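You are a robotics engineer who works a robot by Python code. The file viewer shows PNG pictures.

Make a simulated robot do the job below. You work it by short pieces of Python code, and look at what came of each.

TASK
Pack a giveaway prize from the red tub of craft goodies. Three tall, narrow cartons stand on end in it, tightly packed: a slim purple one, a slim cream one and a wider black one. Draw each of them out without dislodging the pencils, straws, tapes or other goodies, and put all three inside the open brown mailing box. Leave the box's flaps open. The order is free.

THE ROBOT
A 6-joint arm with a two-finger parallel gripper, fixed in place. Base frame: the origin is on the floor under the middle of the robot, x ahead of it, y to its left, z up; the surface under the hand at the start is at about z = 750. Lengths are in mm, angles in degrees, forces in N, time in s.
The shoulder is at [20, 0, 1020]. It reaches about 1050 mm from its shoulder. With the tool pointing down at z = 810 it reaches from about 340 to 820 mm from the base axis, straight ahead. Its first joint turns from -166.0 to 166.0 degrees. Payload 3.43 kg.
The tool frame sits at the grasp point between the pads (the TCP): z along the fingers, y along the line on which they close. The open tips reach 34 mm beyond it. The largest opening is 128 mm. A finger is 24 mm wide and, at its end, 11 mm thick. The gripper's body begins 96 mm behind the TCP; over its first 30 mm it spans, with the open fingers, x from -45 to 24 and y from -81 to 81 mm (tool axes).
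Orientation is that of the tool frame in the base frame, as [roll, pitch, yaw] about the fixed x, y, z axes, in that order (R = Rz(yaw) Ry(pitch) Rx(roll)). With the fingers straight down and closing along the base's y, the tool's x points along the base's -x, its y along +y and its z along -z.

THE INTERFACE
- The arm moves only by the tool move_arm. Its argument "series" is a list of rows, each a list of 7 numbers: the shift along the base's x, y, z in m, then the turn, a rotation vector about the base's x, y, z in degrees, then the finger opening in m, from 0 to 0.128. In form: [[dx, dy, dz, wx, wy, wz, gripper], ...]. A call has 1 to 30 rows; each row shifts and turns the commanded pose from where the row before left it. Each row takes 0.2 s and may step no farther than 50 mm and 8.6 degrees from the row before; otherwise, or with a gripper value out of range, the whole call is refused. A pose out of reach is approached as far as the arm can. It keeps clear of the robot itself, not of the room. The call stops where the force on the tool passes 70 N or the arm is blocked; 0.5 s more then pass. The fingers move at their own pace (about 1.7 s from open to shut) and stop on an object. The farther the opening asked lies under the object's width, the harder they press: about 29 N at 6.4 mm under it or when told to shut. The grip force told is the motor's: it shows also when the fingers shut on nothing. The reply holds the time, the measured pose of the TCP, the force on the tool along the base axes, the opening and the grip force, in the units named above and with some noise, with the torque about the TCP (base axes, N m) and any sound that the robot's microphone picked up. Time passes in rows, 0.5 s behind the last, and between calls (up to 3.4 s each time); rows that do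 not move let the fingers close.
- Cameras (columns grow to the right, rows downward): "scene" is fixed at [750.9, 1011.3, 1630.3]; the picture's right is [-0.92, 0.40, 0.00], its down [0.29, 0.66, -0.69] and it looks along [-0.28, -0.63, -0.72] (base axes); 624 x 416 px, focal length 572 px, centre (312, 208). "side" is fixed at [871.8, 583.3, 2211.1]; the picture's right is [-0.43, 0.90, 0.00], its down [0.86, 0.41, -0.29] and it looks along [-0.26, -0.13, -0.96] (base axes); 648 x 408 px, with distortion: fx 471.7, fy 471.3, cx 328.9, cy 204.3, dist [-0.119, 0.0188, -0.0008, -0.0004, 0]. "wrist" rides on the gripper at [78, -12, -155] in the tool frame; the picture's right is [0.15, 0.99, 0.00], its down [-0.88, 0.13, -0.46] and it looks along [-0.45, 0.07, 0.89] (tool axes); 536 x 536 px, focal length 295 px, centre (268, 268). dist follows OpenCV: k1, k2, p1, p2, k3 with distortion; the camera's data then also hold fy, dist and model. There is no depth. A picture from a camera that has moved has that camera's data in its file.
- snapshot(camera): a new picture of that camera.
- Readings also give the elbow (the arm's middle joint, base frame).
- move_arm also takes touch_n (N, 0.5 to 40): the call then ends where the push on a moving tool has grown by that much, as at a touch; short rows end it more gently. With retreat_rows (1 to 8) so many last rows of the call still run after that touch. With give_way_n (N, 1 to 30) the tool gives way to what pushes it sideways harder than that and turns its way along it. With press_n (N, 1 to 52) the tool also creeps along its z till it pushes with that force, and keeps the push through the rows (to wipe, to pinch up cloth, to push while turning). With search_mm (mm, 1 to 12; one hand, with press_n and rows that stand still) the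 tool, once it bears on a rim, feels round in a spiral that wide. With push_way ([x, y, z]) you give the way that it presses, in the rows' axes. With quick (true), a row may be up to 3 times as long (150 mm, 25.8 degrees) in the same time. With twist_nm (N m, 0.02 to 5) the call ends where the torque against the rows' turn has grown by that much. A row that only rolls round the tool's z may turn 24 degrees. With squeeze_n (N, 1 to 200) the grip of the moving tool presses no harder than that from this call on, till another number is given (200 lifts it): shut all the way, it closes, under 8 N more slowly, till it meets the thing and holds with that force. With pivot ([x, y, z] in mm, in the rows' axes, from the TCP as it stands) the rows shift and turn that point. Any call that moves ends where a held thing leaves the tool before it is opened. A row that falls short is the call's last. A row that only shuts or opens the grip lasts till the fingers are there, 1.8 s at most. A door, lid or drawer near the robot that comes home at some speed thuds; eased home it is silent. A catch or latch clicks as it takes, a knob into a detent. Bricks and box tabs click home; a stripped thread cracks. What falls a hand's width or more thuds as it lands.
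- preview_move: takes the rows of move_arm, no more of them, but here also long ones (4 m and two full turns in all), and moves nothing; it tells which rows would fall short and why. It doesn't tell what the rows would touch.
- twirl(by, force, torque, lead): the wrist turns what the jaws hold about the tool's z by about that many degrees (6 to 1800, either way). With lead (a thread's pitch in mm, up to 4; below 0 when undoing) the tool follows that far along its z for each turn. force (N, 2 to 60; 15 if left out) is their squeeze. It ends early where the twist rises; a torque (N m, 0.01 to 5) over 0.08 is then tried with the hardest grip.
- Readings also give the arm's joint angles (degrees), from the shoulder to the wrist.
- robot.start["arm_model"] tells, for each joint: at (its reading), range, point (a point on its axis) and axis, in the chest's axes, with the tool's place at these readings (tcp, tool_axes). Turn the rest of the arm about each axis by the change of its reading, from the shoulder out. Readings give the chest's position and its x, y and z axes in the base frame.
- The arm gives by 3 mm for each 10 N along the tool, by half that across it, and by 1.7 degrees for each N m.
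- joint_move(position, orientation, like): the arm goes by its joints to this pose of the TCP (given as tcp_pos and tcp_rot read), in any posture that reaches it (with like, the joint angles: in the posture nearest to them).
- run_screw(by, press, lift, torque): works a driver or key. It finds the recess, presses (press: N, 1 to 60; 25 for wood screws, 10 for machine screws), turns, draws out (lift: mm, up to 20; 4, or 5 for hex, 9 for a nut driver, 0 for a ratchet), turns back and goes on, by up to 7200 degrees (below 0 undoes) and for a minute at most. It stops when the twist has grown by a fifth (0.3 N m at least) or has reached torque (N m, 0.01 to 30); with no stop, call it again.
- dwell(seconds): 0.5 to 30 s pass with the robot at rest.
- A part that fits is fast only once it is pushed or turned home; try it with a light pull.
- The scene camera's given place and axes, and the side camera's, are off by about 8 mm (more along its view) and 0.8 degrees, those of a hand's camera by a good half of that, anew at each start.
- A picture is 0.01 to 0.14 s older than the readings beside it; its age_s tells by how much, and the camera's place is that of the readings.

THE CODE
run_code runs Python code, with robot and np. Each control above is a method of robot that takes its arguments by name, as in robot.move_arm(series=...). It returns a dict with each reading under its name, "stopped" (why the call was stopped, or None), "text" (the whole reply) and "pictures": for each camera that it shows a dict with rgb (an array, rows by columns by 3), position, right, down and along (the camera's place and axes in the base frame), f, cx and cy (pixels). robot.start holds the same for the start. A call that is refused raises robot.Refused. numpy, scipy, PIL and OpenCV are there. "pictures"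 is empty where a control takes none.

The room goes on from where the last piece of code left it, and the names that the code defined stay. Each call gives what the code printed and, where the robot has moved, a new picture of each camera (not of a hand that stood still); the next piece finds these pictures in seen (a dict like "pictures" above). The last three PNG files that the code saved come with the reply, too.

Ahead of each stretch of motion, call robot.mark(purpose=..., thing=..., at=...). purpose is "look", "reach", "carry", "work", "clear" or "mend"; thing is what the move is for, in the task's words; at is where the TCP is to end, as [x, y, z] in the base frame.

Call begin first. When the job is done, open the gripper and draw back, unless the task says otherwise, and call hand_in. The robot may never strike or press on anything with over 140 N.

Request:
begin()

```text
The code runs in /workdir/runs/start0.
time_s: 0.0
tcp_pos: [164.7, 432.8, 1188.9]
tcp_rot: [-180.0, -0.1, -180.0]
wrist_force: [0.6, -1.1, -0.4]
moment: [-0.02, -0.02, 0.01]
finger_gap: 128.0
finger_force: 0.1
joint angles: [-71.6, 1.8, 0.0, 90.4, 0.0, 87.8, 71.6]
elbow: [36.3, 51.0, 1417.6]
chest position: [0.1, 0.7, 1018.4]
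chest axes: [[1.0, 0.0, -0.0001], [0.0, 1.0, -0.0001], [0.0001, 0.0001, 1.0]]
at 0 s; pictures: scene, wrist, side
```

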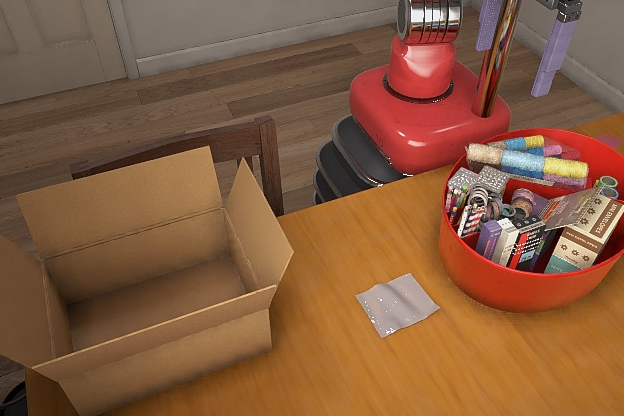

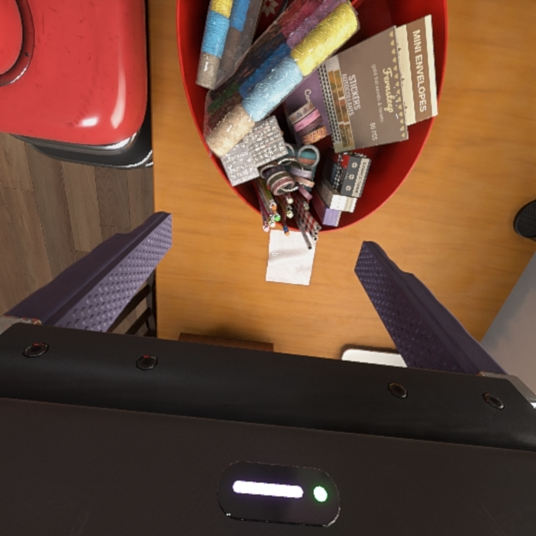

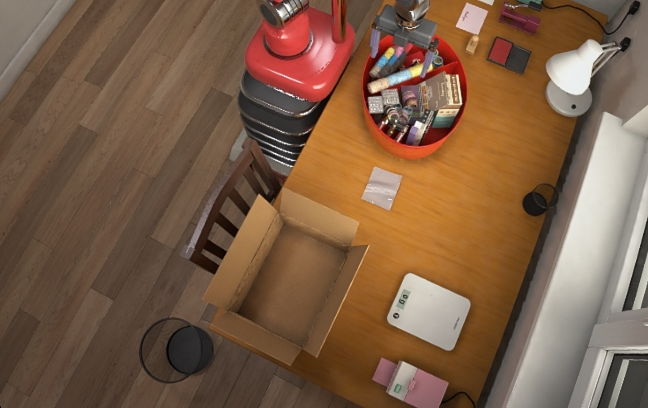

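```python
from PIL import Image
import cv2, json
S=robot.start
print({k:v for k,v in S.items() if k not in('pictures',)})
P=S['pictures']
for c in P: print(c,{k:v for k,v in P[c].items() if k!='rgb'})
def crop(p,box,sc,name):
    im=Image.fromarray(np.asarray(p['rgb']).astype('uint8')).crop(box)
    im=im.resize((im.width*sc,im.height*sc),Image.BICUBIC); im.save(name)
crop(P['scene'],(430,110,624,320),5,'a.png')
crop(P['wrist'],(240,90,420,270),6,'b.png')
crop(P['side'],(350,30,480,170),7,'c.png')
```

```text
{'stopped': None, 'text': 'time_s: 0.0\ntcp_pos: [164.7, 432.8, 1188.9]\ntcp_rot: [-180.0, -0.1, -180.0]\nwrist_force: [0.6, -1.1, -0.4]\nmoment: [-0.02, -0.02, 0.01]\nfinger_gap: 128.0\nfinger_force: 0.1\njoint angles: [-71.6, 1.8, 0.0, 90.4, 0.0, 87.8, 71.6]\nelbow: [36.3, 51.0, 1417.6]\nchest position: [0.1, 0.7, 1018.4]\nchest axes: [[1.0, 0.0, -0.0001], [0.0, 1.0, -0.0001], [0.0001, 0.0001, 1.0]]', 'time_s': 0.0, 'tcp_pos': [164.7, 432.8, 1188.9], 'tcp_rot': [-180.0, -0.1, -180.0], 'wrist_force': [0.6, -1.1, -0.4], 'moment': [-0.02, -0.02, 0.01], 'finger_gap': 128.0, 'finger_force': 0.1, 'joint angles': [-71.6, 1.8, 0.0, 90.4, 0.0, 87.8, 71.6], 'elbow': [36.3, 51.0, 1417.6], 'chest position': [0.1, 0.7, 1018.4], 'chest axes': [[1.0, 0.0, -0.0001], [0.0, 1.0, -0.0001], [0.0001, 0.0001, 1.0]], 'arm_model': {'at': [-71.59, 1.85, 0.0, 90.36, -0.03, 87.77, 71.56], 'range': [[-164.0, 164.0], [-84.0, 118.0], [0.0, 0.0], [2.0, 147.0], [-164.0, 164.0], [-115.0, 115.0], [-172.0, 172.0]], 'point': [[19.9, 0.0, -173.5], [19.9, -0.1, 1.5], [21.1, 3.6, 120.9], [36.6, 50.1, 398.4], [77.6, 173.4, 433.5], [163.8, 432.3, 423.0], [163.8, 432.3, 353.0]], 'axis': [[0.0001, 0.0001, -1.0], [-0.9488, 0.3158, -0.0001], [0.0, 0.0, 0.0], [-0.9488, 0.3158, -0.0001], [0.3156, 0.9481, -0.0384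], [-0.9488, 0.3158, -0.0006], [0.0007, 0.0003, -1.0]], 'slides': [False, False, False, False, False, False, False], 'tcp': [164.0, 432.4, 172.0], 'tool_axes': [[-1.0, -0.0005, -0.0007], [-0.0005, 1.0, 0.0003], [0.0007, 0.0003, -1.0]]}}
scene {'position': array([ 750.9, 1011.3, 1630.3]), 'right': array([-0.9158,  0.4017,  0.    ]), 'down': array([ 0.2902,  0.6614, -0.6916]), 'along': array([-0.2778, -0.6333, -0.7223]), 'f': 571.5, 'cx': 312.0, 'cy': 208.0, 'age_s': 0.11}
wrist {'position': array([  86.9,  420.9, 1345.2]), 'right': array([-1.478e-01,  9.891e-01,  1.000e-04]), 'down': array([0.8796, 0.1314, 0.4572]), 'along': array([ 0.4521,  0.0677, -0.8894]), 'f': 294.6, 'cx': 268.0, 'cy': 268.0, 'age_s': 0.052}
side {'position': array([ 871.8,  583.3, 2211.1]), 'right': array([-0.4327,  0.9015,  0.    ]), 'down': array([ 0.8622,  0.4138, -0.2922]), 'along': array([-0.2634, -0.1264, -0.9564]), 'f': 471.7, 'cx': 328.9, 'cy': 204.3, 'fy': 471.3, 'dist': array([-0.119 ,  0.0188, -0.0008, -0.0004,  0.    ]), 'model': 'radial', 'age_s': 0.081}
at 0 s; pictures: a.png, b.png, c.png
```

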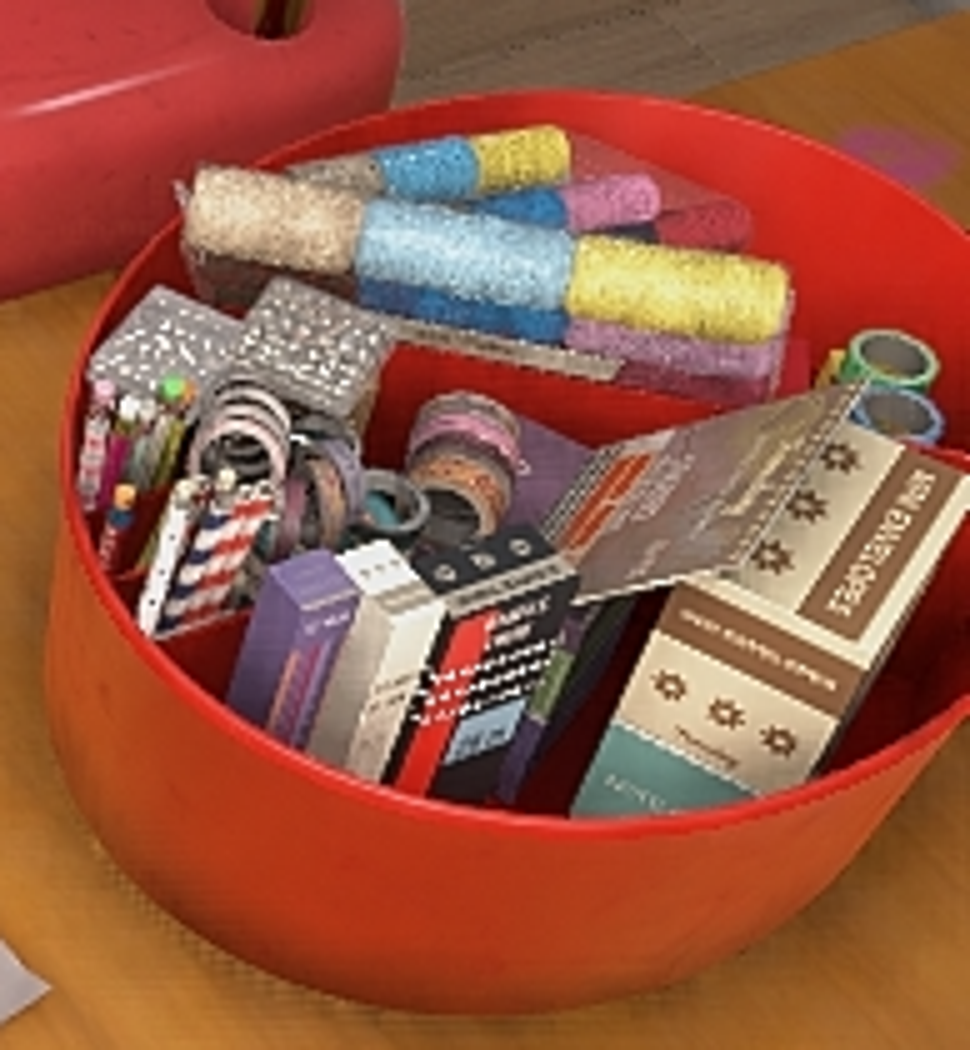

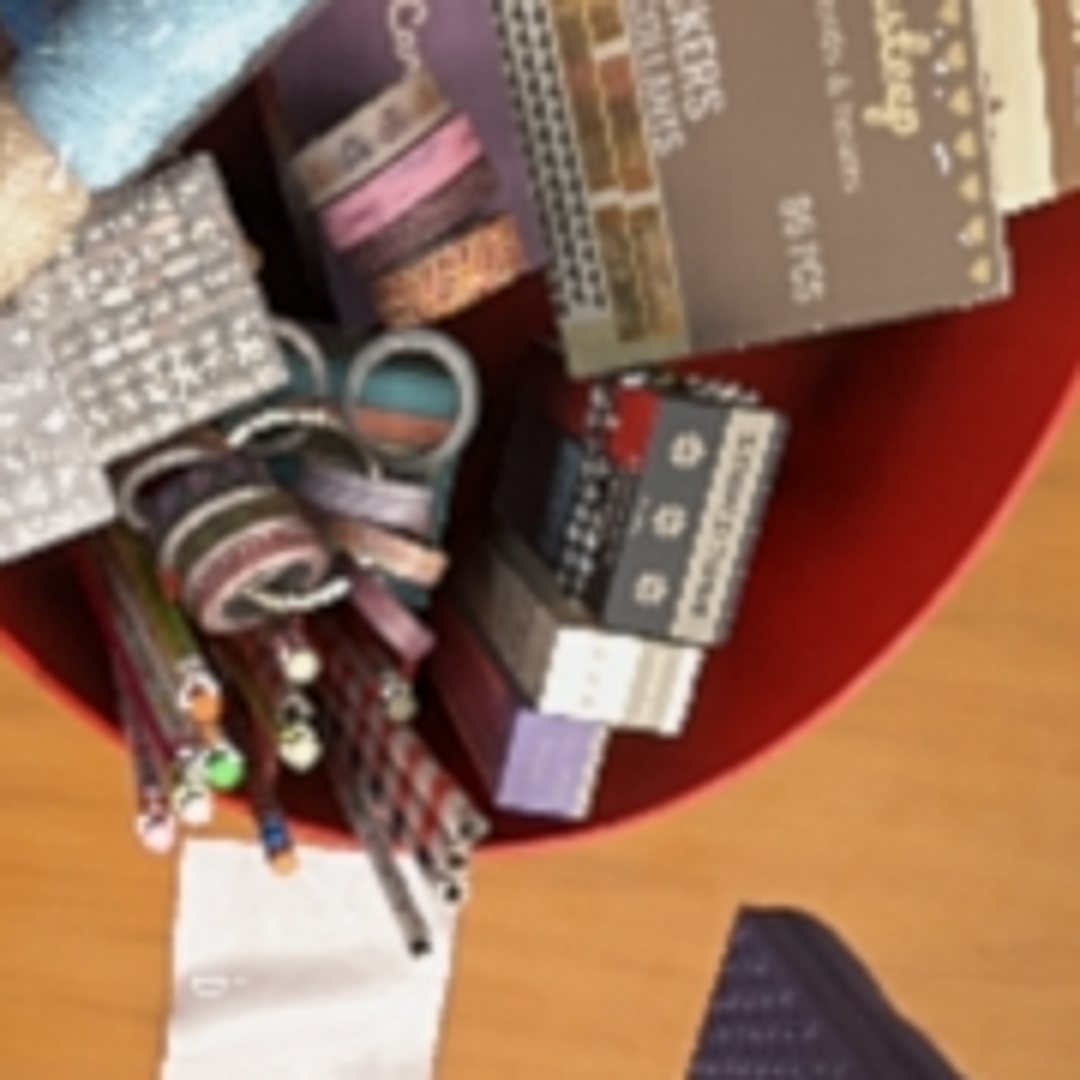

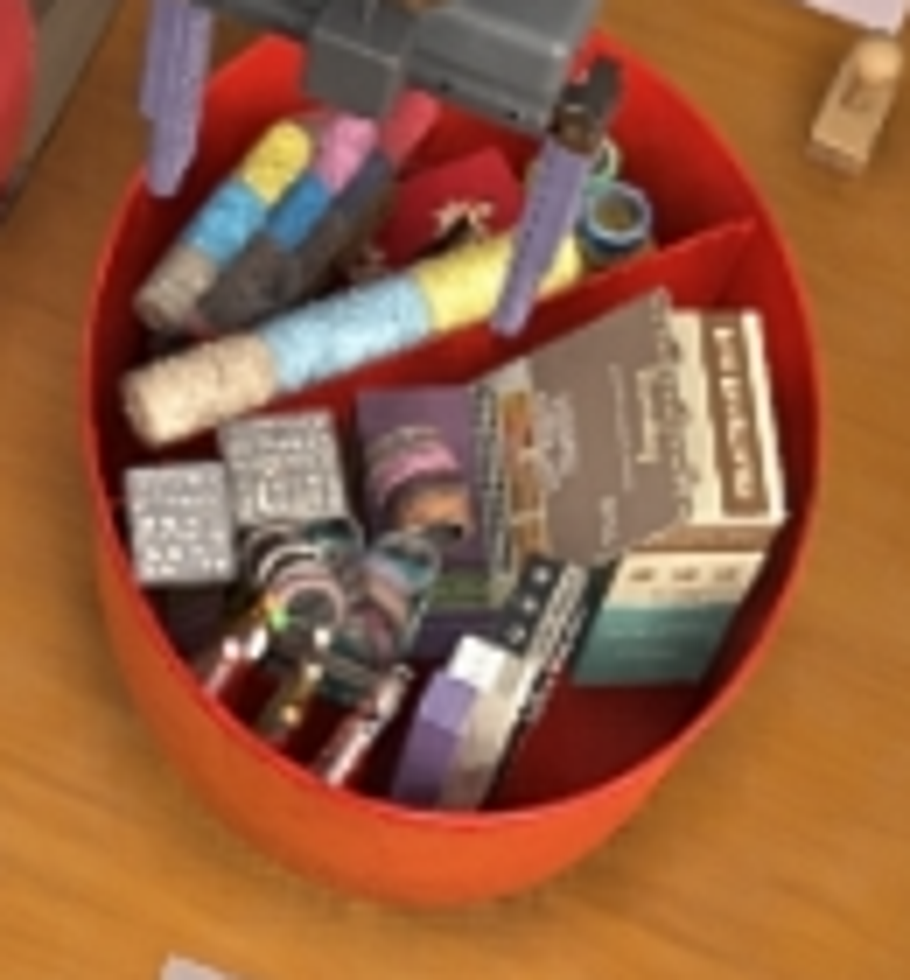

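```python
def ray(p,u,v):
    if 'dist' in p and p['dist'] is not None:
        K=np.array([[p['f'],0,p['cx']],[0,p.get('fy',p['f']),p['cy']],[0,0,1]])
        x,y=cv2.undistortPoints(np.array([[[u,v]]],float),K,np.array(p['dist'],float))[0,0]
    else: x,y=(u-p['cx'])/p['f'],(v-p['cy'])/p['f']
    d=np.array(p['along'])+x*np.array(p['right'])+y*np.array(p['down'])
    return np.array(p['position'],float),d/np.linalg.norm(d)
def proj(p,X):
    X=np.atleast_2d(X)-np.array(p['position'])
    c=np.stack([X@p['right'],X@p['down'],X@p['along']],1)
    K=np.array([[p['f'],0,p['cx']],[0,p.get('fy',p['f']),p['cy']],[0,0,1]])
    d=np.array(p['dist'],float) if 'dist' in p else np.zeros(5)
    return cv2.projectPoints(c.astype(float),np.zeros(3),np.zeros(3),K,d)[0][:,0]
def tri(*rs):
    A=np.zeros((3,3));b=np.zeros(3)
    for o,d in rs:
        M=np.eye(3)-np.outer(d,d);A+=M;b+=M@o
    X=np.linalg.solve(A,b)
    return X,[round(float(np.linalg.norm((np.eye(3)-np.outer(d,d))@(X-o))),1) for o,d in rs]
def onz(r,z):
    o,d=r; return o+d*(z-o[2])/d[2]
np.set_printoptions(precision=1,suppress=True)
W=lambda u,v: ray(P['wrist'],240+u/6,90+v/6)
Sc=lambda u,v: ray(P['scene'],430+u/5,110+v/5)
Sd=lambda u,v: ray(P['side'],350+u/7,30+v/7)
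pts={'p+x-y':((496,806),(270,567)),'p-x-y':((517,710),(328,548)),'p-x+y':((607,729),(360,592)),'p+x+y':((586,820),(300,612)),
'c+x-y':((537,709),(338,553)),'c-x-y':((556,628),(387,540)),'c-x+y':((703,647),(443,600)),'c+x+y':((680,737),(388,617)),
'b+x-y':((603,624),(410,560)),'b-x-y':((665,394),(533,525)),'b-x+y':((787,412),(578,570)),'b+x+y':((722,648),(448,612)),
'green pencil':((220,765),(175,388))}
for k,(a,b) in pts.items(): print(k,*tri(W(*a),Sc(*b)))
crop(P['scene'],(465,200,565,290),10,'a.png')
crop(P['scene'],(0,130,320,416),3,'b.png')
crop(P['side'],(190,170,410,380),5,'c.png')
```

```text
p+x-y [220.2 528.  908.1] [1.7, 1.7]
p-x-y [195.3 527.6 906.4] [1.5, 1.5]
p-x+y [197.4 550.2 907.2] [0.2, 0.2]
p+x+y [221.7 550.5 908.1] [0.3, 0.3]
c+x-y [194.3 532.  907.5] [1.1, 1.1]
c-x-y [173.9 532.4 905.7] [1.4, 1.4]
c-x+y [174.2 566.6 909. ] [1.3, 1.3]
c+x+y [197.  566.6 910.6] [1.6, 1.6]
b+x-y [171.7 543.4 905.3] [0.8, 0.8]
b-x-y [118.1 544.6 900.8] [0.3, 0.3]
b-x+y [119.  571.5 904.5] [1.9, 1.9]
b+x+y [174.5 571.3 907.7] [2.0, 2.0]
green pencil [213.9 454.8 926.3] [2.3, 2.3]
at 0 s; pictures: a.png, b.png, c.png
```

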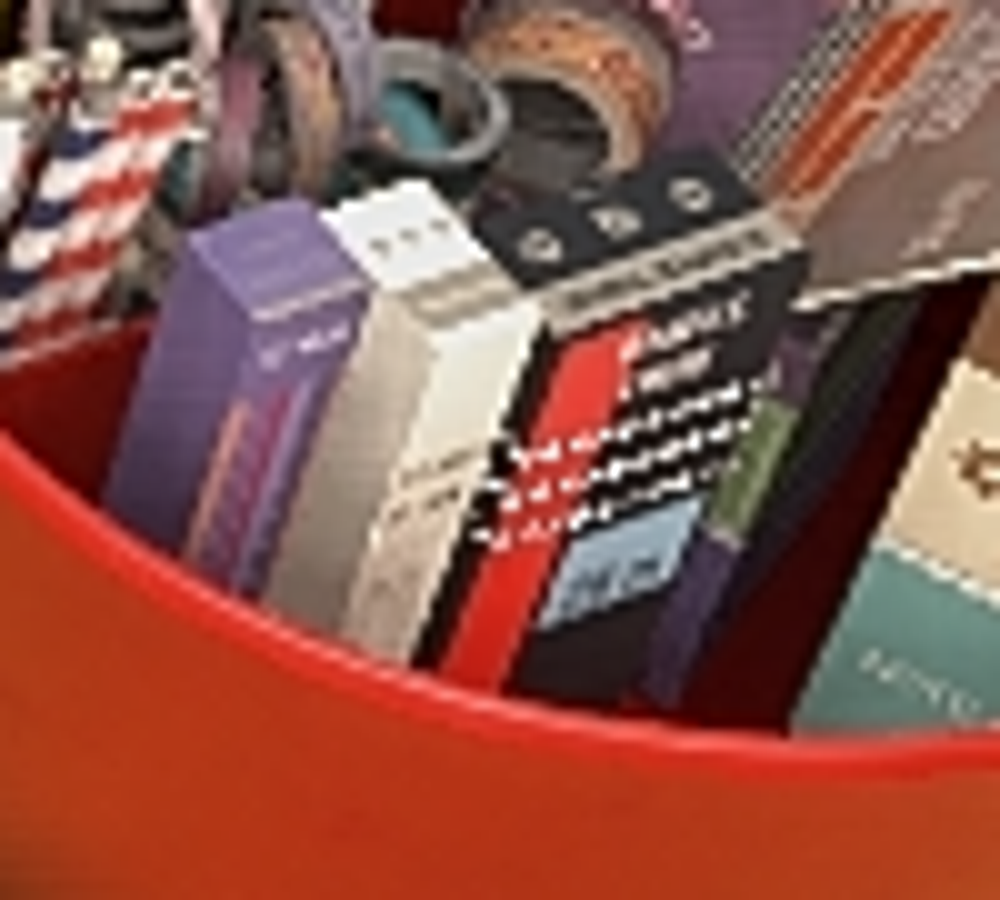

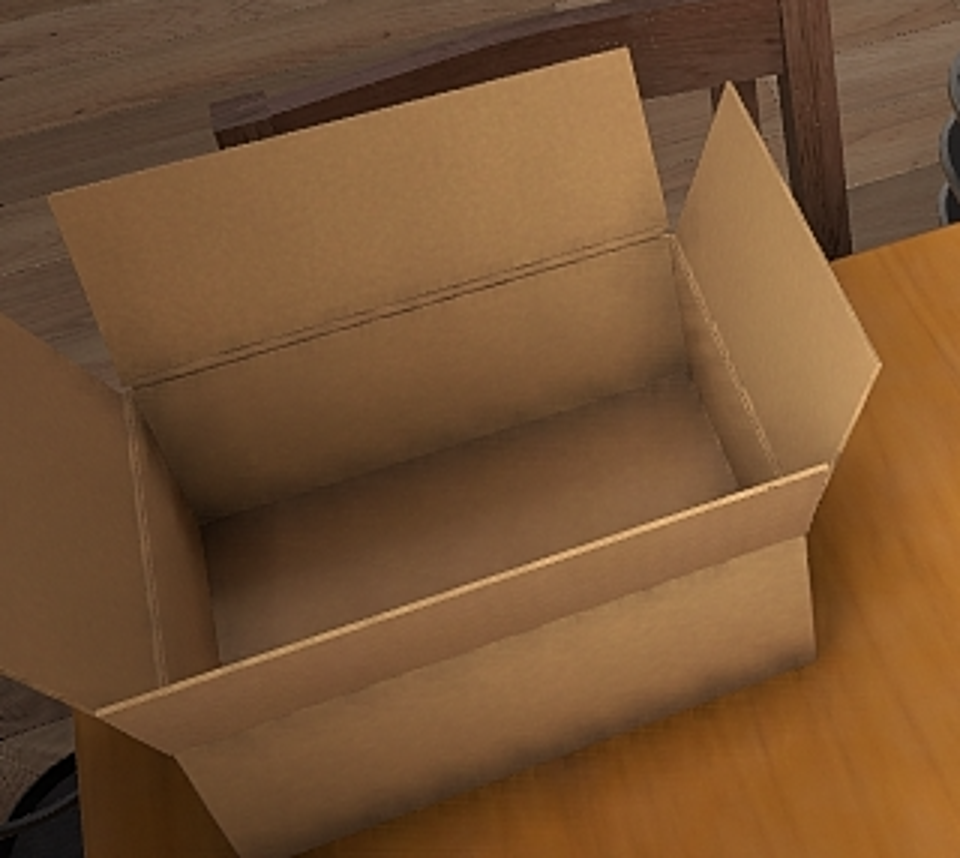

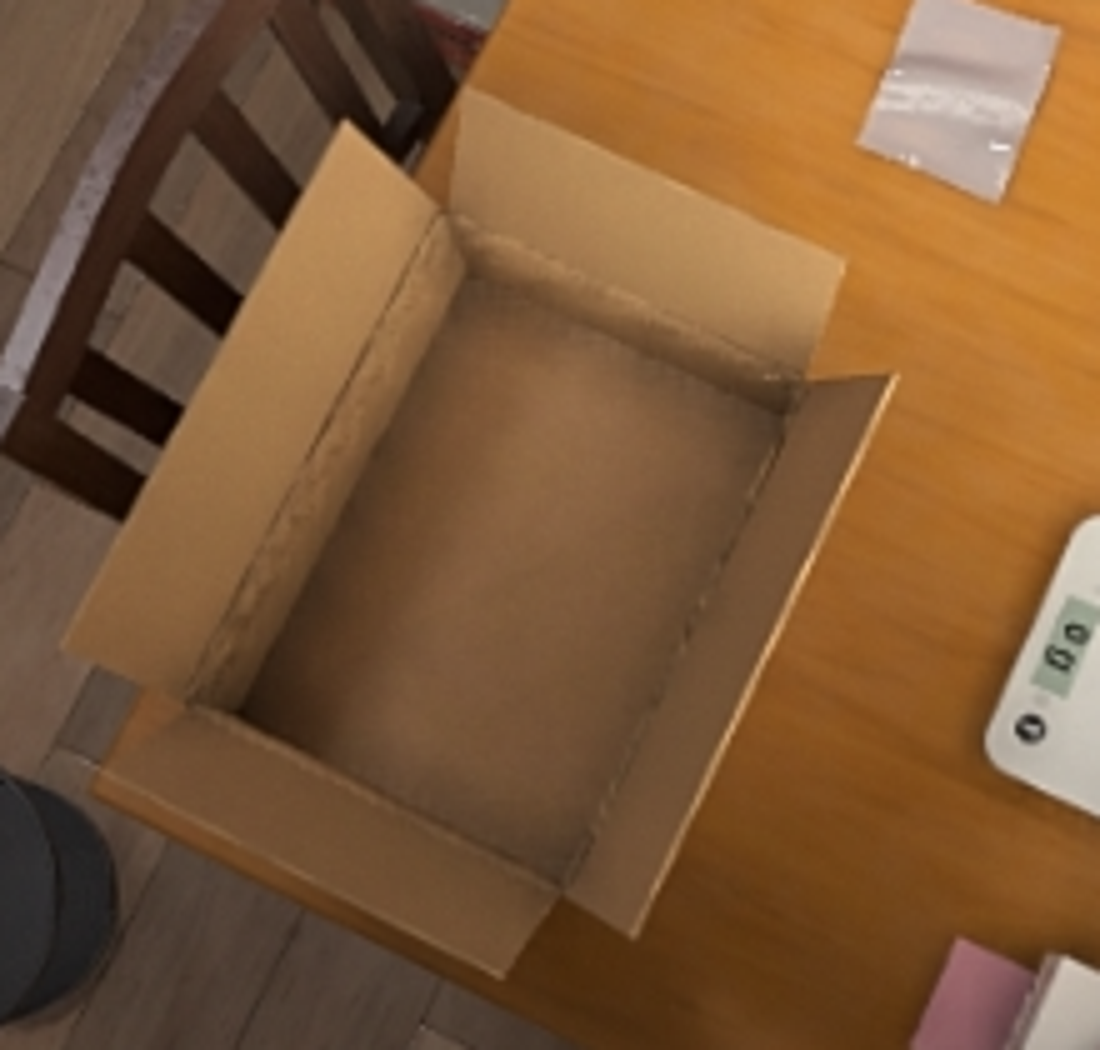

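```python
B1=lambda u,v: ray(P['scene'],u/3,130+v/3)
B2=lambda u,v: ray(P['side'],190+u/5,170+v/5)
bp={'rim -x-y':((670,232),(447,213)),'rim +x-y':((128,390),(190,700)),'rim +x+y':((175,755),(562,892)),'rim -x+y':((806,535),(805,383)),
'flap-y a':((627,47),(345,120)),'flap-y b':((49,195),(62,648)),'flap-x a':((729,81),(466,88)),'flap-x b':((881,364),(845,262)),'flap+y a':((828,466),(896,374)),'flap+y b':((97,713),(634,937)),
'floor -x-y':((690,372),(468,275)),'floor +x-y':((203,523),(243,712))}
for k,(a,b) in bp.items(): print(k,*tri(B1(*a),B2(*b)))
print('box bottom', onz(B1(815,660),750))
# bag on table
for a,b,c in [((356,295),(373,167),(270,230)),((410,273),(402,176),(316,232)),((440,308),(390,210),(309,285)),((382,338),(362,199),(266,281))]:
    print(onz(ray(P['scene'],*a),751),onz(ray(P['side'],*b),751),onz(ray(P['wrist'],*c),751))
# tub rim in wrist
for z in (860,880):
    print(z,[onz(W(*q),z) for q in [(480,852),(700,795),(900,640),(1075,385),(200,795)]])
    print(z,[onz(Sc(*q),z) for q in [(62,450),(130,630),(300,765),(600,830),(850,775)]])
print('straw',[onz(W(*q),920) for q in [(420,945),(452,892),(470,828),(400,700)]],[onz(Sc(*q),920) for q in [(200,485),(245,492),(268,492),(228,478)]])
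print('sticker',tri(W(1008,297),Sc(745,570)),tri(W(572,378),Sc(555,605)),tri(W(1008,297),Sd(690,520)))
```

```text
rim -x-y [601.1 288.9 884. ] [8.9, 8.9]
rim +x-y [912.9 291.9 891.8] [7.9, 7.9]
rim +x+y [915.2 523.5 889.4] [8.4, 8.4]
rim -x+y [600.9 520.  875.8] [9.1, 9.1]
flap-y a [599.4 237.1 988.3] [8.0, 8.0]
flap-y b [914.7 242.6 997.4] [6.1, 6.1]
flap-x a [554.3 287.9 987.1] [8.2, 8.2]
flap-x b [554.6 516.3 988.6] [8.4, 8.4]
flap+y a [600.8 566.6 995. ] [9.0, 9.0]
flap+y b [ 915.   570.3 1007.6] [7.3, 7.3]
floor -x-y [603.8 291.  753.7] [8.4, 8.4]
floor +x-y [909.1 297.6 770.2] [9.0, 9.0]
box bottom [612.  521.7 750. ]
[427.8 478.3 751. ] [289.4 466.3 751. ] [298.4 456.9 751. ]
[309.8 474.3 751. ] [276.7 566.  751. ] [288.4 554.7 751. ]
[300.3 565.5 751. ] [401.6 576.7 751. ] [419.  567.5 751. ]
[427.1 577.8 751. ] [406.9 479.5 751. ] [423.2 466.6 751. ]
860 [array([250.4, 537. , 860. ]), array([224.3, 595.3, 860. ]), array([173.2, 637. , 860. ]), array([103.5, 659.6, 860. ]), array([245.4, 453.9, 860. ])]
860 [array([220.3, 415.8, 860. ]), array([247.3, 502.3, 860. ]), array([228.4, 577.2, 860. ]), array([152.9, 640.5, 860. ]), array([ 59.4, 656.1, 860. ])]
880 [array([243.7, 532.2, 880. ]), array([218.6, 588.1, 880. ]), array([169.7, 628.1, 880. ]), array([102.8, 649.8, 880. ]), array([238.9, 452.5, 880. ])]
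880 [array([234.1, 431.3, 880. ]), array([260.4, 515.5, 880. ]), array([241.9, 588.5, 880. ]), array([168.4, 650.1, 880. ]), array([ 77.3, 665.3, 880. ])]
straw [array([257.6, 513. , 920. ]), array([241.9, 518. , 920. ]), array([224.3, 518.7, 920. ]), array([194.7, 494.4, 920. ])] [array([227.4, 495.7, 920. ]), array([215.1, 504.7, 920. ]), array([207.9, 507.9, 920. ]), array([216.6, 496.8, 920. ])]
sticker (array([ 86.8, 605.6, 925.1]), [0.9, 0.9]) (array([111.2, 542.8, 858.7]), [15.0, 15.0]) (array([ 83.3, 602.2, 946.1]), [5.6, 5.6])
at 0 s; pictures: none, as the robot has not moved
```

```python
crop(P['scene'],(380,0,624,130),4,'a.png')
crop(P['side'],(240,0,470,110),5,'b.png')
crop(P['wrist'],(0,170,536,420),2,'c.png')
from scipy.spatial.transform import Rotation as Ro
from scipy.optimize import least_squares
AM=S['arm_model'];CH=np.array(S['chest position'])
def fk(q):
    R=np.eye(3);t=np.zeros(3);pts=[]
    for i in range(7):
        p=np.array(AM['point'][i]);a=np.array(AM['axis'][i])
        pts.append(R@p+t+CH)
        if np.linalg.norm(a)<.5: continue
        Ri=Ro.from_rotvec(a/np.linalg.norm(a)*np.radians(q[i]-AM['at'][i])).as_matrix()
        t=R@(p-Ri@p)+t;R=R@Ri
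    return R@np.array(AM['tcp'])+t+CH,R@np.array(AM['tool_axes']).T,pts
def ik(p,R,q0=None):
    q0=np.array(AM['at'] if q0 is None else q0,float);idx=[0,1,3,4,5,6]
    def f(x):
        q=q0.copy();q[idx]=x;pp,RR,_=fk(q)
        return np.r_[pp-p,300*Ro.from_matrix(RR@R.T).as_rotvec()]
    r=least_squares(f,q0[idx]);q=q0.copy();q[idx]=r.x
    ok=all(AM['range'][i][0]<=q[i]<=AM['range'][i][1] for i in idx)
    return q,round(float(np.linalg.norm(r.fun)),1),ok
R0=np.diag([-1.,1,-1])
def Rl(lean,yaw=0,flip=False):
    # lean>0: tool points to -x (hand on +x side)
    R=Ro.from_euler('z',yaw,degrees=True).as_matrix()@Ro.from_euler('y',lean,degrees=True).as_matrix()@R0
    return R@np.diag([-1,-1,1.]) if flip else R
for a in (0,30,45,60,70,80,90):
    q,e,ok=ik(np.array([225,539,895.]),Rl(a));print(a,Rl(a)[:,2],q,e,ok,fk(q)[2][5])
for p,g,y in [((740,340,785),10,0),((750,400,785),15,0),((760,400,785),20,0),((770,400,785),25,10),((760,440,785),20,0),((720,380,785),10,25)]:
    q,e,ok=ik(np.array(p,float),Rl(-g,y));print(p,g,q,e,ok,fk(q)[2][4],fk(q)[2][5])
```

```text
0 [ 0.  0. -1.] [-69.2  28.9   0.   97.1   0.   54.   69.2] 0.0 True [ 225.  539. 1146.]
30 [-0.5  0.  -0.9] [-58.5  38.3   0.   86.3  26.3  73.9  46.9] 0.0 True [ 350.5  539.  1112.4]
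45 [-0.7  0.  -0.7] [-54.6  45.    0.   80.5  35.3  85.6  41.7] 0.0 True [ 402.5  538.9 1072.5]
60 [-0.9  0.  -0.5] [-51.9  52.4   0.   74.8  43.4  97.1  39.2] 0.0 True [ 442.4  538.9 1020.5]
70 [-0.9  0.  -0.3] [-50.7  57.4   0.   71.3  48.7 104.5  38.6] 0.0 True [460.9 538.9 980.9]
80 [-1.   0.  -0.2] [-50.   62.4   0.   68.1  54.2 111.7  38.8] 0.0 True [472.2 538.9 938.6]
90 [-1.  0. -0.] [-49.7  67.2   0.   65.4  60.2 118.4  39.7] 0.0 False [476.  538.9 895. ]
(740, 340, 785) 10 [-26.6  63.5   0.   50.9  -5.3  56.8  29.2] 0.0 True [ 474.1  228.4 1145. ] [ 696.4  339.9 1032.2]
(750, 400, 785) 15 [-31.   68.4   0.   41.9  -9.1  57.1  35.1] 0.0 True [ 465.4  268.1 1122.2] [ 685.   399.9 1027.4]
(760, 400, 785) 20 [-31.4  66.5   0.   46.6 -13.4  50.4  38.5] 0.0 True [ 459.8  269.1 1128.1] [ 674.1  399.9 1020.9]
(770, 400, 785) 25 [-30.5  63.5   0.   53.8 -13.4  39.8  29.1] 0.0 True [ 456.7  258.3 1138. ] [ 665.5  381.5 1012.5]
(760, 440, 785) 20 [-33.9  72.7   0.   34.3 -13.2  56.9  39.5] 0.0 True [ 457.3  294.4 1100.8] [ 674.1  439.9 1020.9]
(720, 380, 785) 10 [-28.7  62.7   0.   52.5  -0.8  54.8   4. ] 0.0 True [ 463.7  243.1 1148.6] [ 680.5  361.5 1032.2]
at 0 s; pictures: a.png, b.png, c.png
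```

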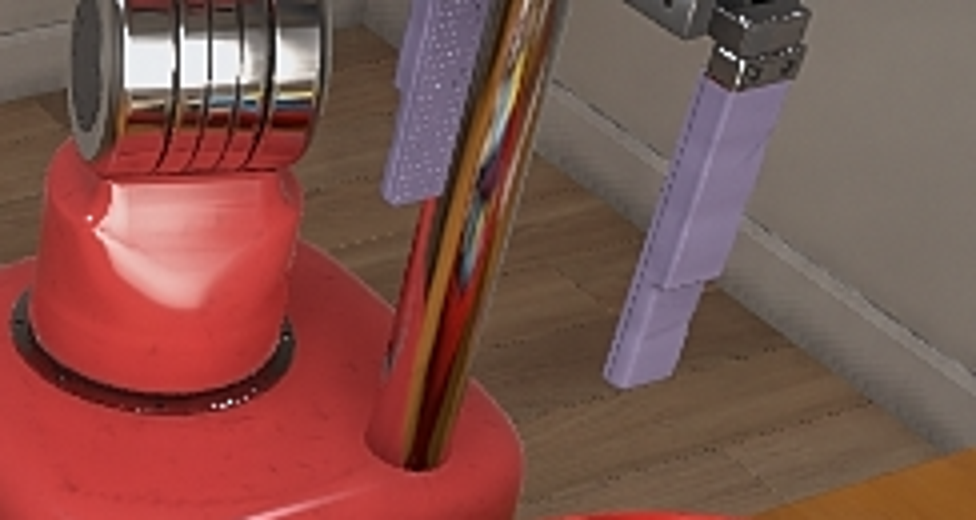

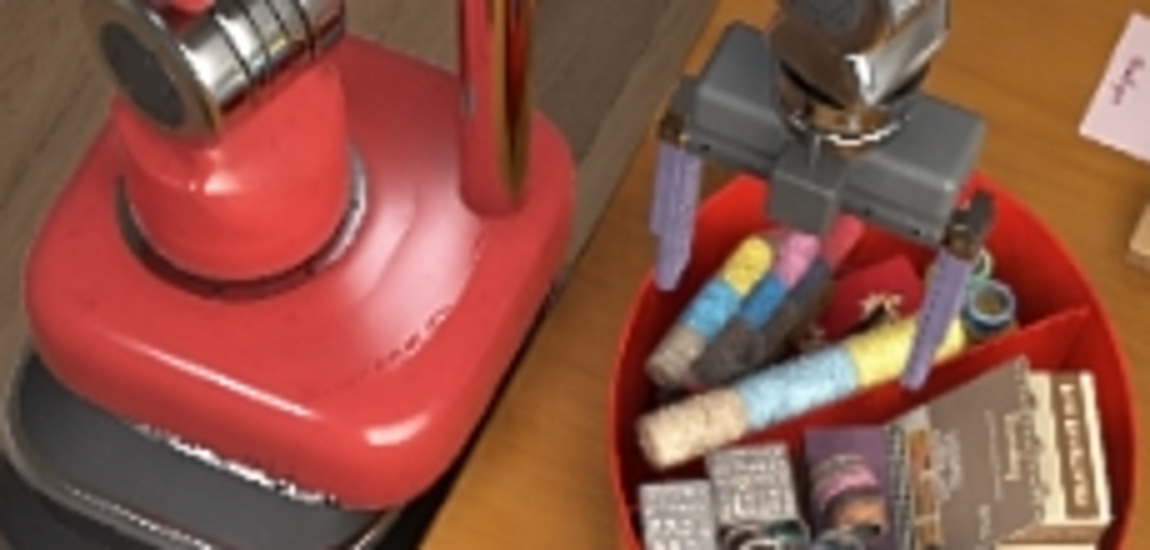

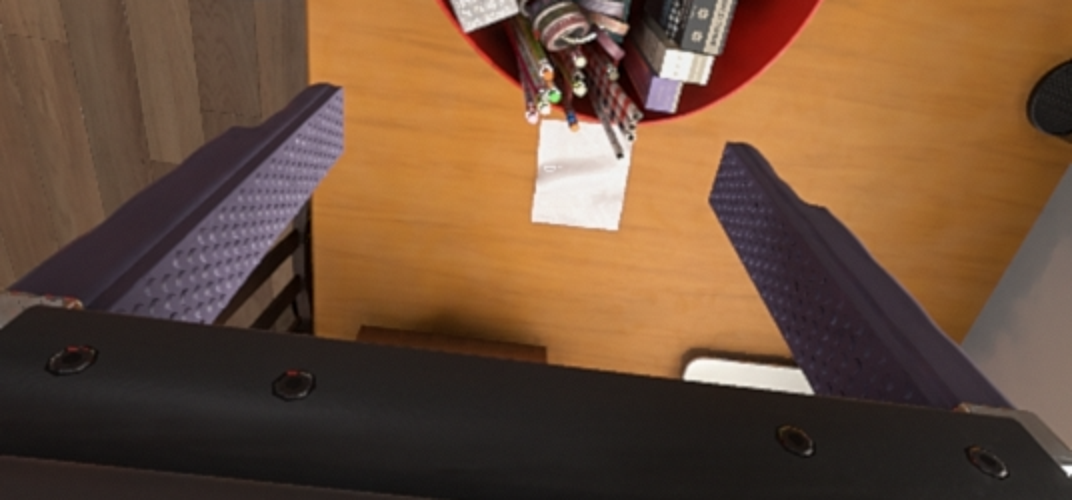

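```python
crop(P['scene'],(440,175,510,250),13,'a.png')
crop(P['wrist'],(255,175,345,260),11,'b.png')
crop(P['side'],(370,105,430,155),16,'c.png')
def tcpR(r): return np.array(r['tcp_pos']),Ro.from_euler('xyz',r['tcp_rot'],degrees=True).as_matrix()
p,R=tcpR(S)
for u,v in [(728,143),(752,146),(800,202),(826,208),(870,255),(940,335),(1005,400)]:
    o,d=ray(P['wrist'],u/2,170+v/2);o=R.T@(o-p);d=R.T@d
    print((u,v),o+d*(12-o[0])/d[0])
for q in [(420,945),(452,892),(455,860),(470,828),(400,700),(285,865),(298,745),(300,662)]:
    print(q,[(z,onz(W(*q),z)[:2],((proj(P['scene'],onz(W(*q),z))[0]-[440,175])*13).round()) for z in (900,920,940,960)])
```

```text
(728, 143) [12.  64.6 32.1]
(752, 146) [12.  73.3 32.5]
(800, 202) [12.  73.5 -8.8]
(826, 208) [ 12.   80.4 -10.5]
(870, 255) [ 12.   80.7 -34.5]
(940, 335) [ 12.   79.8 -64. ]
(1005, 400) [ 12.   81.  -80.8]
(420, 945) [(900, array([265.6, 517.3]), array([210., 715.])), (920, array([257.6, 513. ]), array([272., 572.])), (940, array([249.6, 508.7]), array([335., 425.])), (960, array([241.5, 504.3]), array([399., 276.]))]
(452, 892) [(900, array([249.2, 522.6]), array([338., 705.])), (920, array([241.9, 518. ]), array([395., 562.])), (940, array([234.6, 513.4]), array([453., 416.])), (960, array([227.3, 508.9]), array([513., 267.]))]
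(455, 860) [(900, array([240.1, 521.4]), array([391., 678.])), (920, array([233.2, 516.8]), array([446., 536.])), (940, array([226.3, 512.3]), array([502., 392.])), (960, array([219.5, 507.8]), array([559., 244.]))]
(470, 828) [(900, array([230.7, 523.3]), array([459., 667.])), (920, array([224.3, 518.7]), array([511., 525.])), (940, array([217.8, 514.1]), array([565., 382.])), (960, array([211.4, 509.5]), array([619., 235.]))]
(400, 700) [(900, array([199.8, 497.8]), array([541., 470.])), (920, array([194.7, 494.4]), array([589., 339.])), (940, array([189.6, 490.9]), array([639., 205.])), (960, array([184.5, 487.5]), array([689.,  68.]))]
(285, 865) [(900, array([248.2, 476.7]), array([150., 471.])), (920, array([241. , 474.2]), array([212., 340.])), (940, array([233.7, 471.7]), array([275., 206.])), (960, array([226.5, 469.2]), array([340.,  69.]))]
(298, 745) [(900, array([215.3, 474.2]), array([344., 388.])), (920, array([209.5, 471.8]), array([399., 261.])), (940, array([203.7, 469.4]), array([455., 131.])), (960, array([198., 467.]), array([512.,  -1.]))]
(300, 662) [(900, array([193.9, 470.8]), array([460., 327.])), (920, array([189.1, 468.5]), array([511., 203.])), (940, array([184.3, 466.3]), array([562.,  77.])), (960, array([179.5, 464. ]), array([615., -53.]))]
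at 0 s; pictures: a.png, b.png, c.png
```

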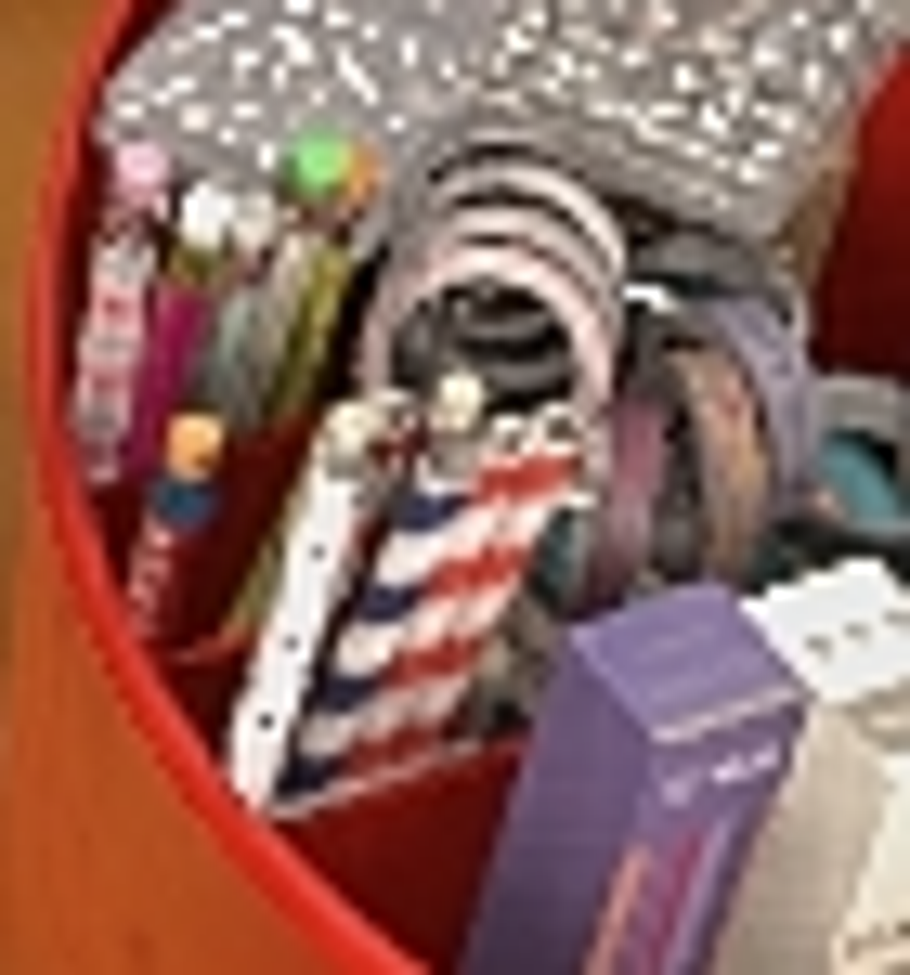

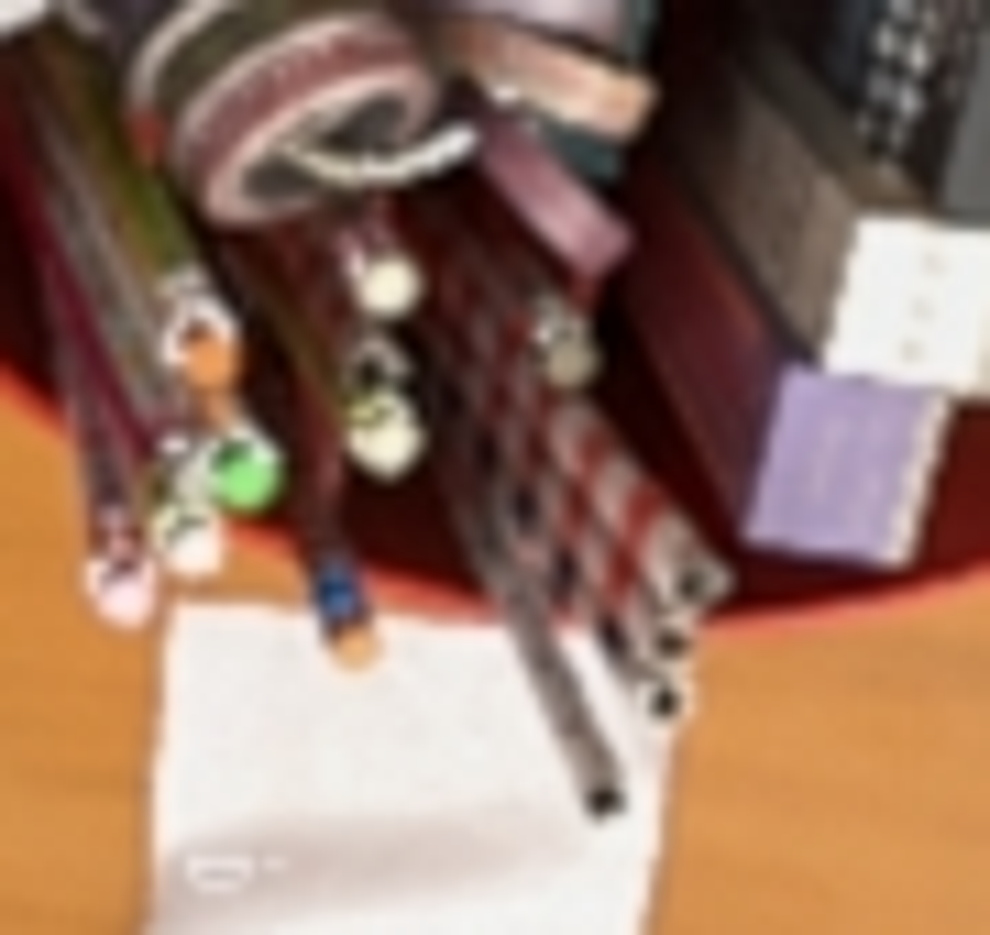

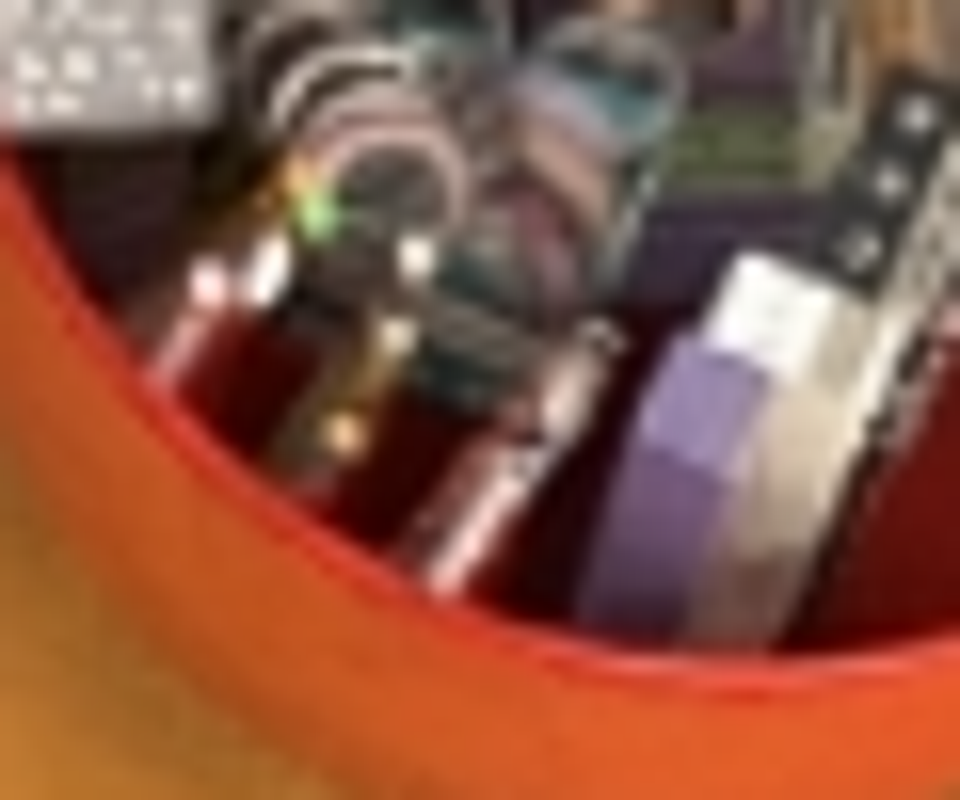

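```python
from scipy.interpolate import PchipInterpolator
cur={'p':np.array(S['tcp_pos']),'R':R0.copy(),'g':128.}
LOG=[]
def plan(wps,vmax=40.,wmax=7.,ease=(True,True),n=None):
    ps=[cur['p']]+[np.array(w[0],float) for w in wps];Rs=[cur['R']]+[w[1] for w in wps];gs=[cur['g']]+[w[2] for w in wps]
    rv=[Ro.from_matrix(R@Rs[0].T).as_rotvec(degrees=True) for R in Rs]
    t=[0]
    for i in range(1,len(ps)):
        v=wps[i-1][3] if len(wps[i-1])>3 else vmax
        a=Ro.from_matrix(Rs[i]@Rs[i-1].T).magnitude()*180/np.pi
        t.append(t[-1]+max(np.linalg.norm(ps[i]-ps[i-1])/v,a/wmax,.3))
    f=PchipInterpolator(t,np.c_[ps,rv,gs])
    N=n or int(np.ceil(t[-1]+sum(ease)))
    while True:
        w=np.ones(N)
        if N>=4:
            if ease[0]: w[0]=.35;w[1]=.75
            if ease[1]: w[-1]=.3;w[-2]=.7
        X=f(np.r_[0,np.cumsum(w)/w.sum()]*t[-1])
        rows=[];poses=[]
        for a,b in zip(X[:-1],X[1:]):
            dr=(Ro.from_rotvec(b[3:6],degrees=True)*Ro.from_rotvec(a[3:6],degrees=True).inv()).as_rotvec(degrees=True)
            rows.append([*((b[:3]-a[:3])/1000),*dr,float(np.clip(b[6],0,128))/1000])
            poses.append((b[:3],Ro.from_rotvec(b[3:6],degrees=True).as_matrix()@Rs[0],b[6]))
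        A=np.array(rows)
        if np.linalg.norm(A[:,:3],axis=1).max()<.0495 and np.linalg.norm(A[:,3:6],axis=1).max()<8.5: break
        N+=1
    return [[float(x) for x in r] for r in rows],poses
def go(rows,poses,**kw):
    r=robot.move_arm(series=rows,**kw);LOG.append(r)
    if r['stopped']: cur['p'],cur['R']=tcpR(r)
    else: cur['p'],cur['R']=poses[-1][0].copy(),poses[-1][1].copy()
    cur['g']=poses[-1][2]
    p,R=tcpR(r);print(r['text']);print('stopped',r['stopped'],'err',p-poses[-1][0],Ro.from_matrix(R@poses[-1][1].T).as_rotvec(degrees=True))
    return r
rows,poses=plan([((290,537,985),Rl(48),40)],vmax=32)
print(len(rows),robot.preview_move(series=rows)['text'])
robot.mark(purpose='reach',thing='slim purple carton',at=[235,541,899])
r=go(rows,poses)
```

```text
11 every row is in reach
time_s: 3.5
tcp_pos: [289.6, 537.4, 987.7]
tcp_rot: [-179.9, -47.8, -180.0]
wrist_force: [-0.5, 0.5, 0.8]
moment: [0.0, 0.01, -0.03]
finger_gap: 39.5
finger_force: 0.0
joint angles: [-49.7, 46.4, 0.0, 64.9, 35.1, 101.8, 46.4]
elbow: [223.8, 238.9, 1266.3]
joints allow a turn about the tool's z of: [120.0, -210.0]
chest position: [0.3, 0.7, 1018.4]
chest axes: [[1.0, 0.0, -0.0003], [0.0, 1.0, -0.0001], [0.0003, 0.0001, 1.0]]
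stopped None err [-0.4  0.4  2.7] [-0.1 -0.2  0.1]
at 3 s; pictures: scene, wrist, side
```

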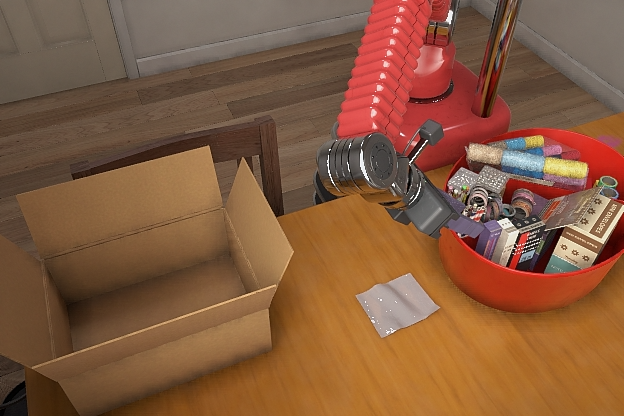

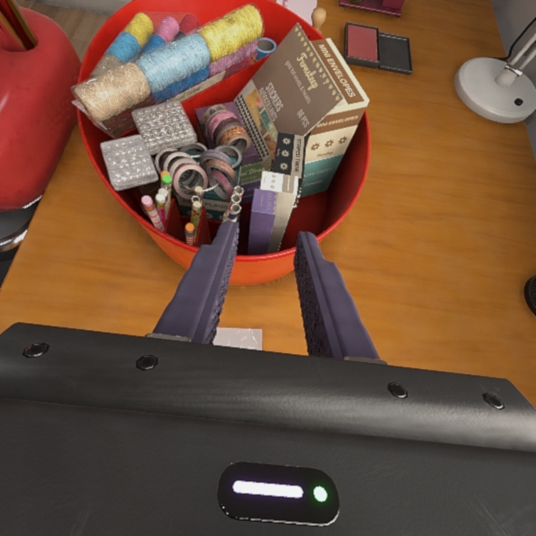

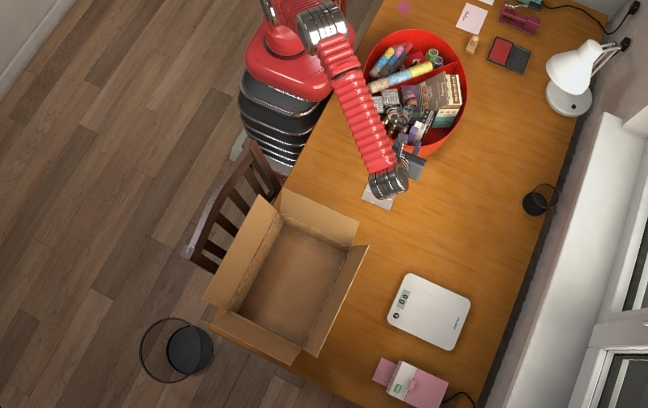

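```python
P1=dict(seen);r1=r
def avg(cam,n=6):
    L=[robot.snapshot(camera=cam) for _ in range(n)]
    ps=[l['pictures'][cam] for l in L];p=dict(ps[-1])
    p['rgb']=np.mean([q['rgb'] for q in ps],0)
    for k in('position','right','down','along'): p[k]=np.mean([q[k] for q in ps],0)
    print(L[0]['text'],L[-1]['text'])
    return p
print({k:v for k,v in P1['wrist'].items() if k!='rgb'})
crop(P1['wrist'],(205,120,335,270),8,'a.png')
crop(P1['scene'],(300,90,500,260),5,'b.png')
crop(P1['wrist'],(130,200,400,380),4,'c.png')
```

```text
{'position': array([ 354. ,  525.7, 1150. ]), 'right': array([-0.1,  1. ,  0.1]), 'down': array([ 0.9,  0.1, -0.3]), 'along': array([-0.4,  0.1, -0.9]), 'f': 294.6, 'cx': 268.0, 'cy': 268.0, 'age_s': 0.041}
at 3 s; pictures: a.png, b.png, c.png
```

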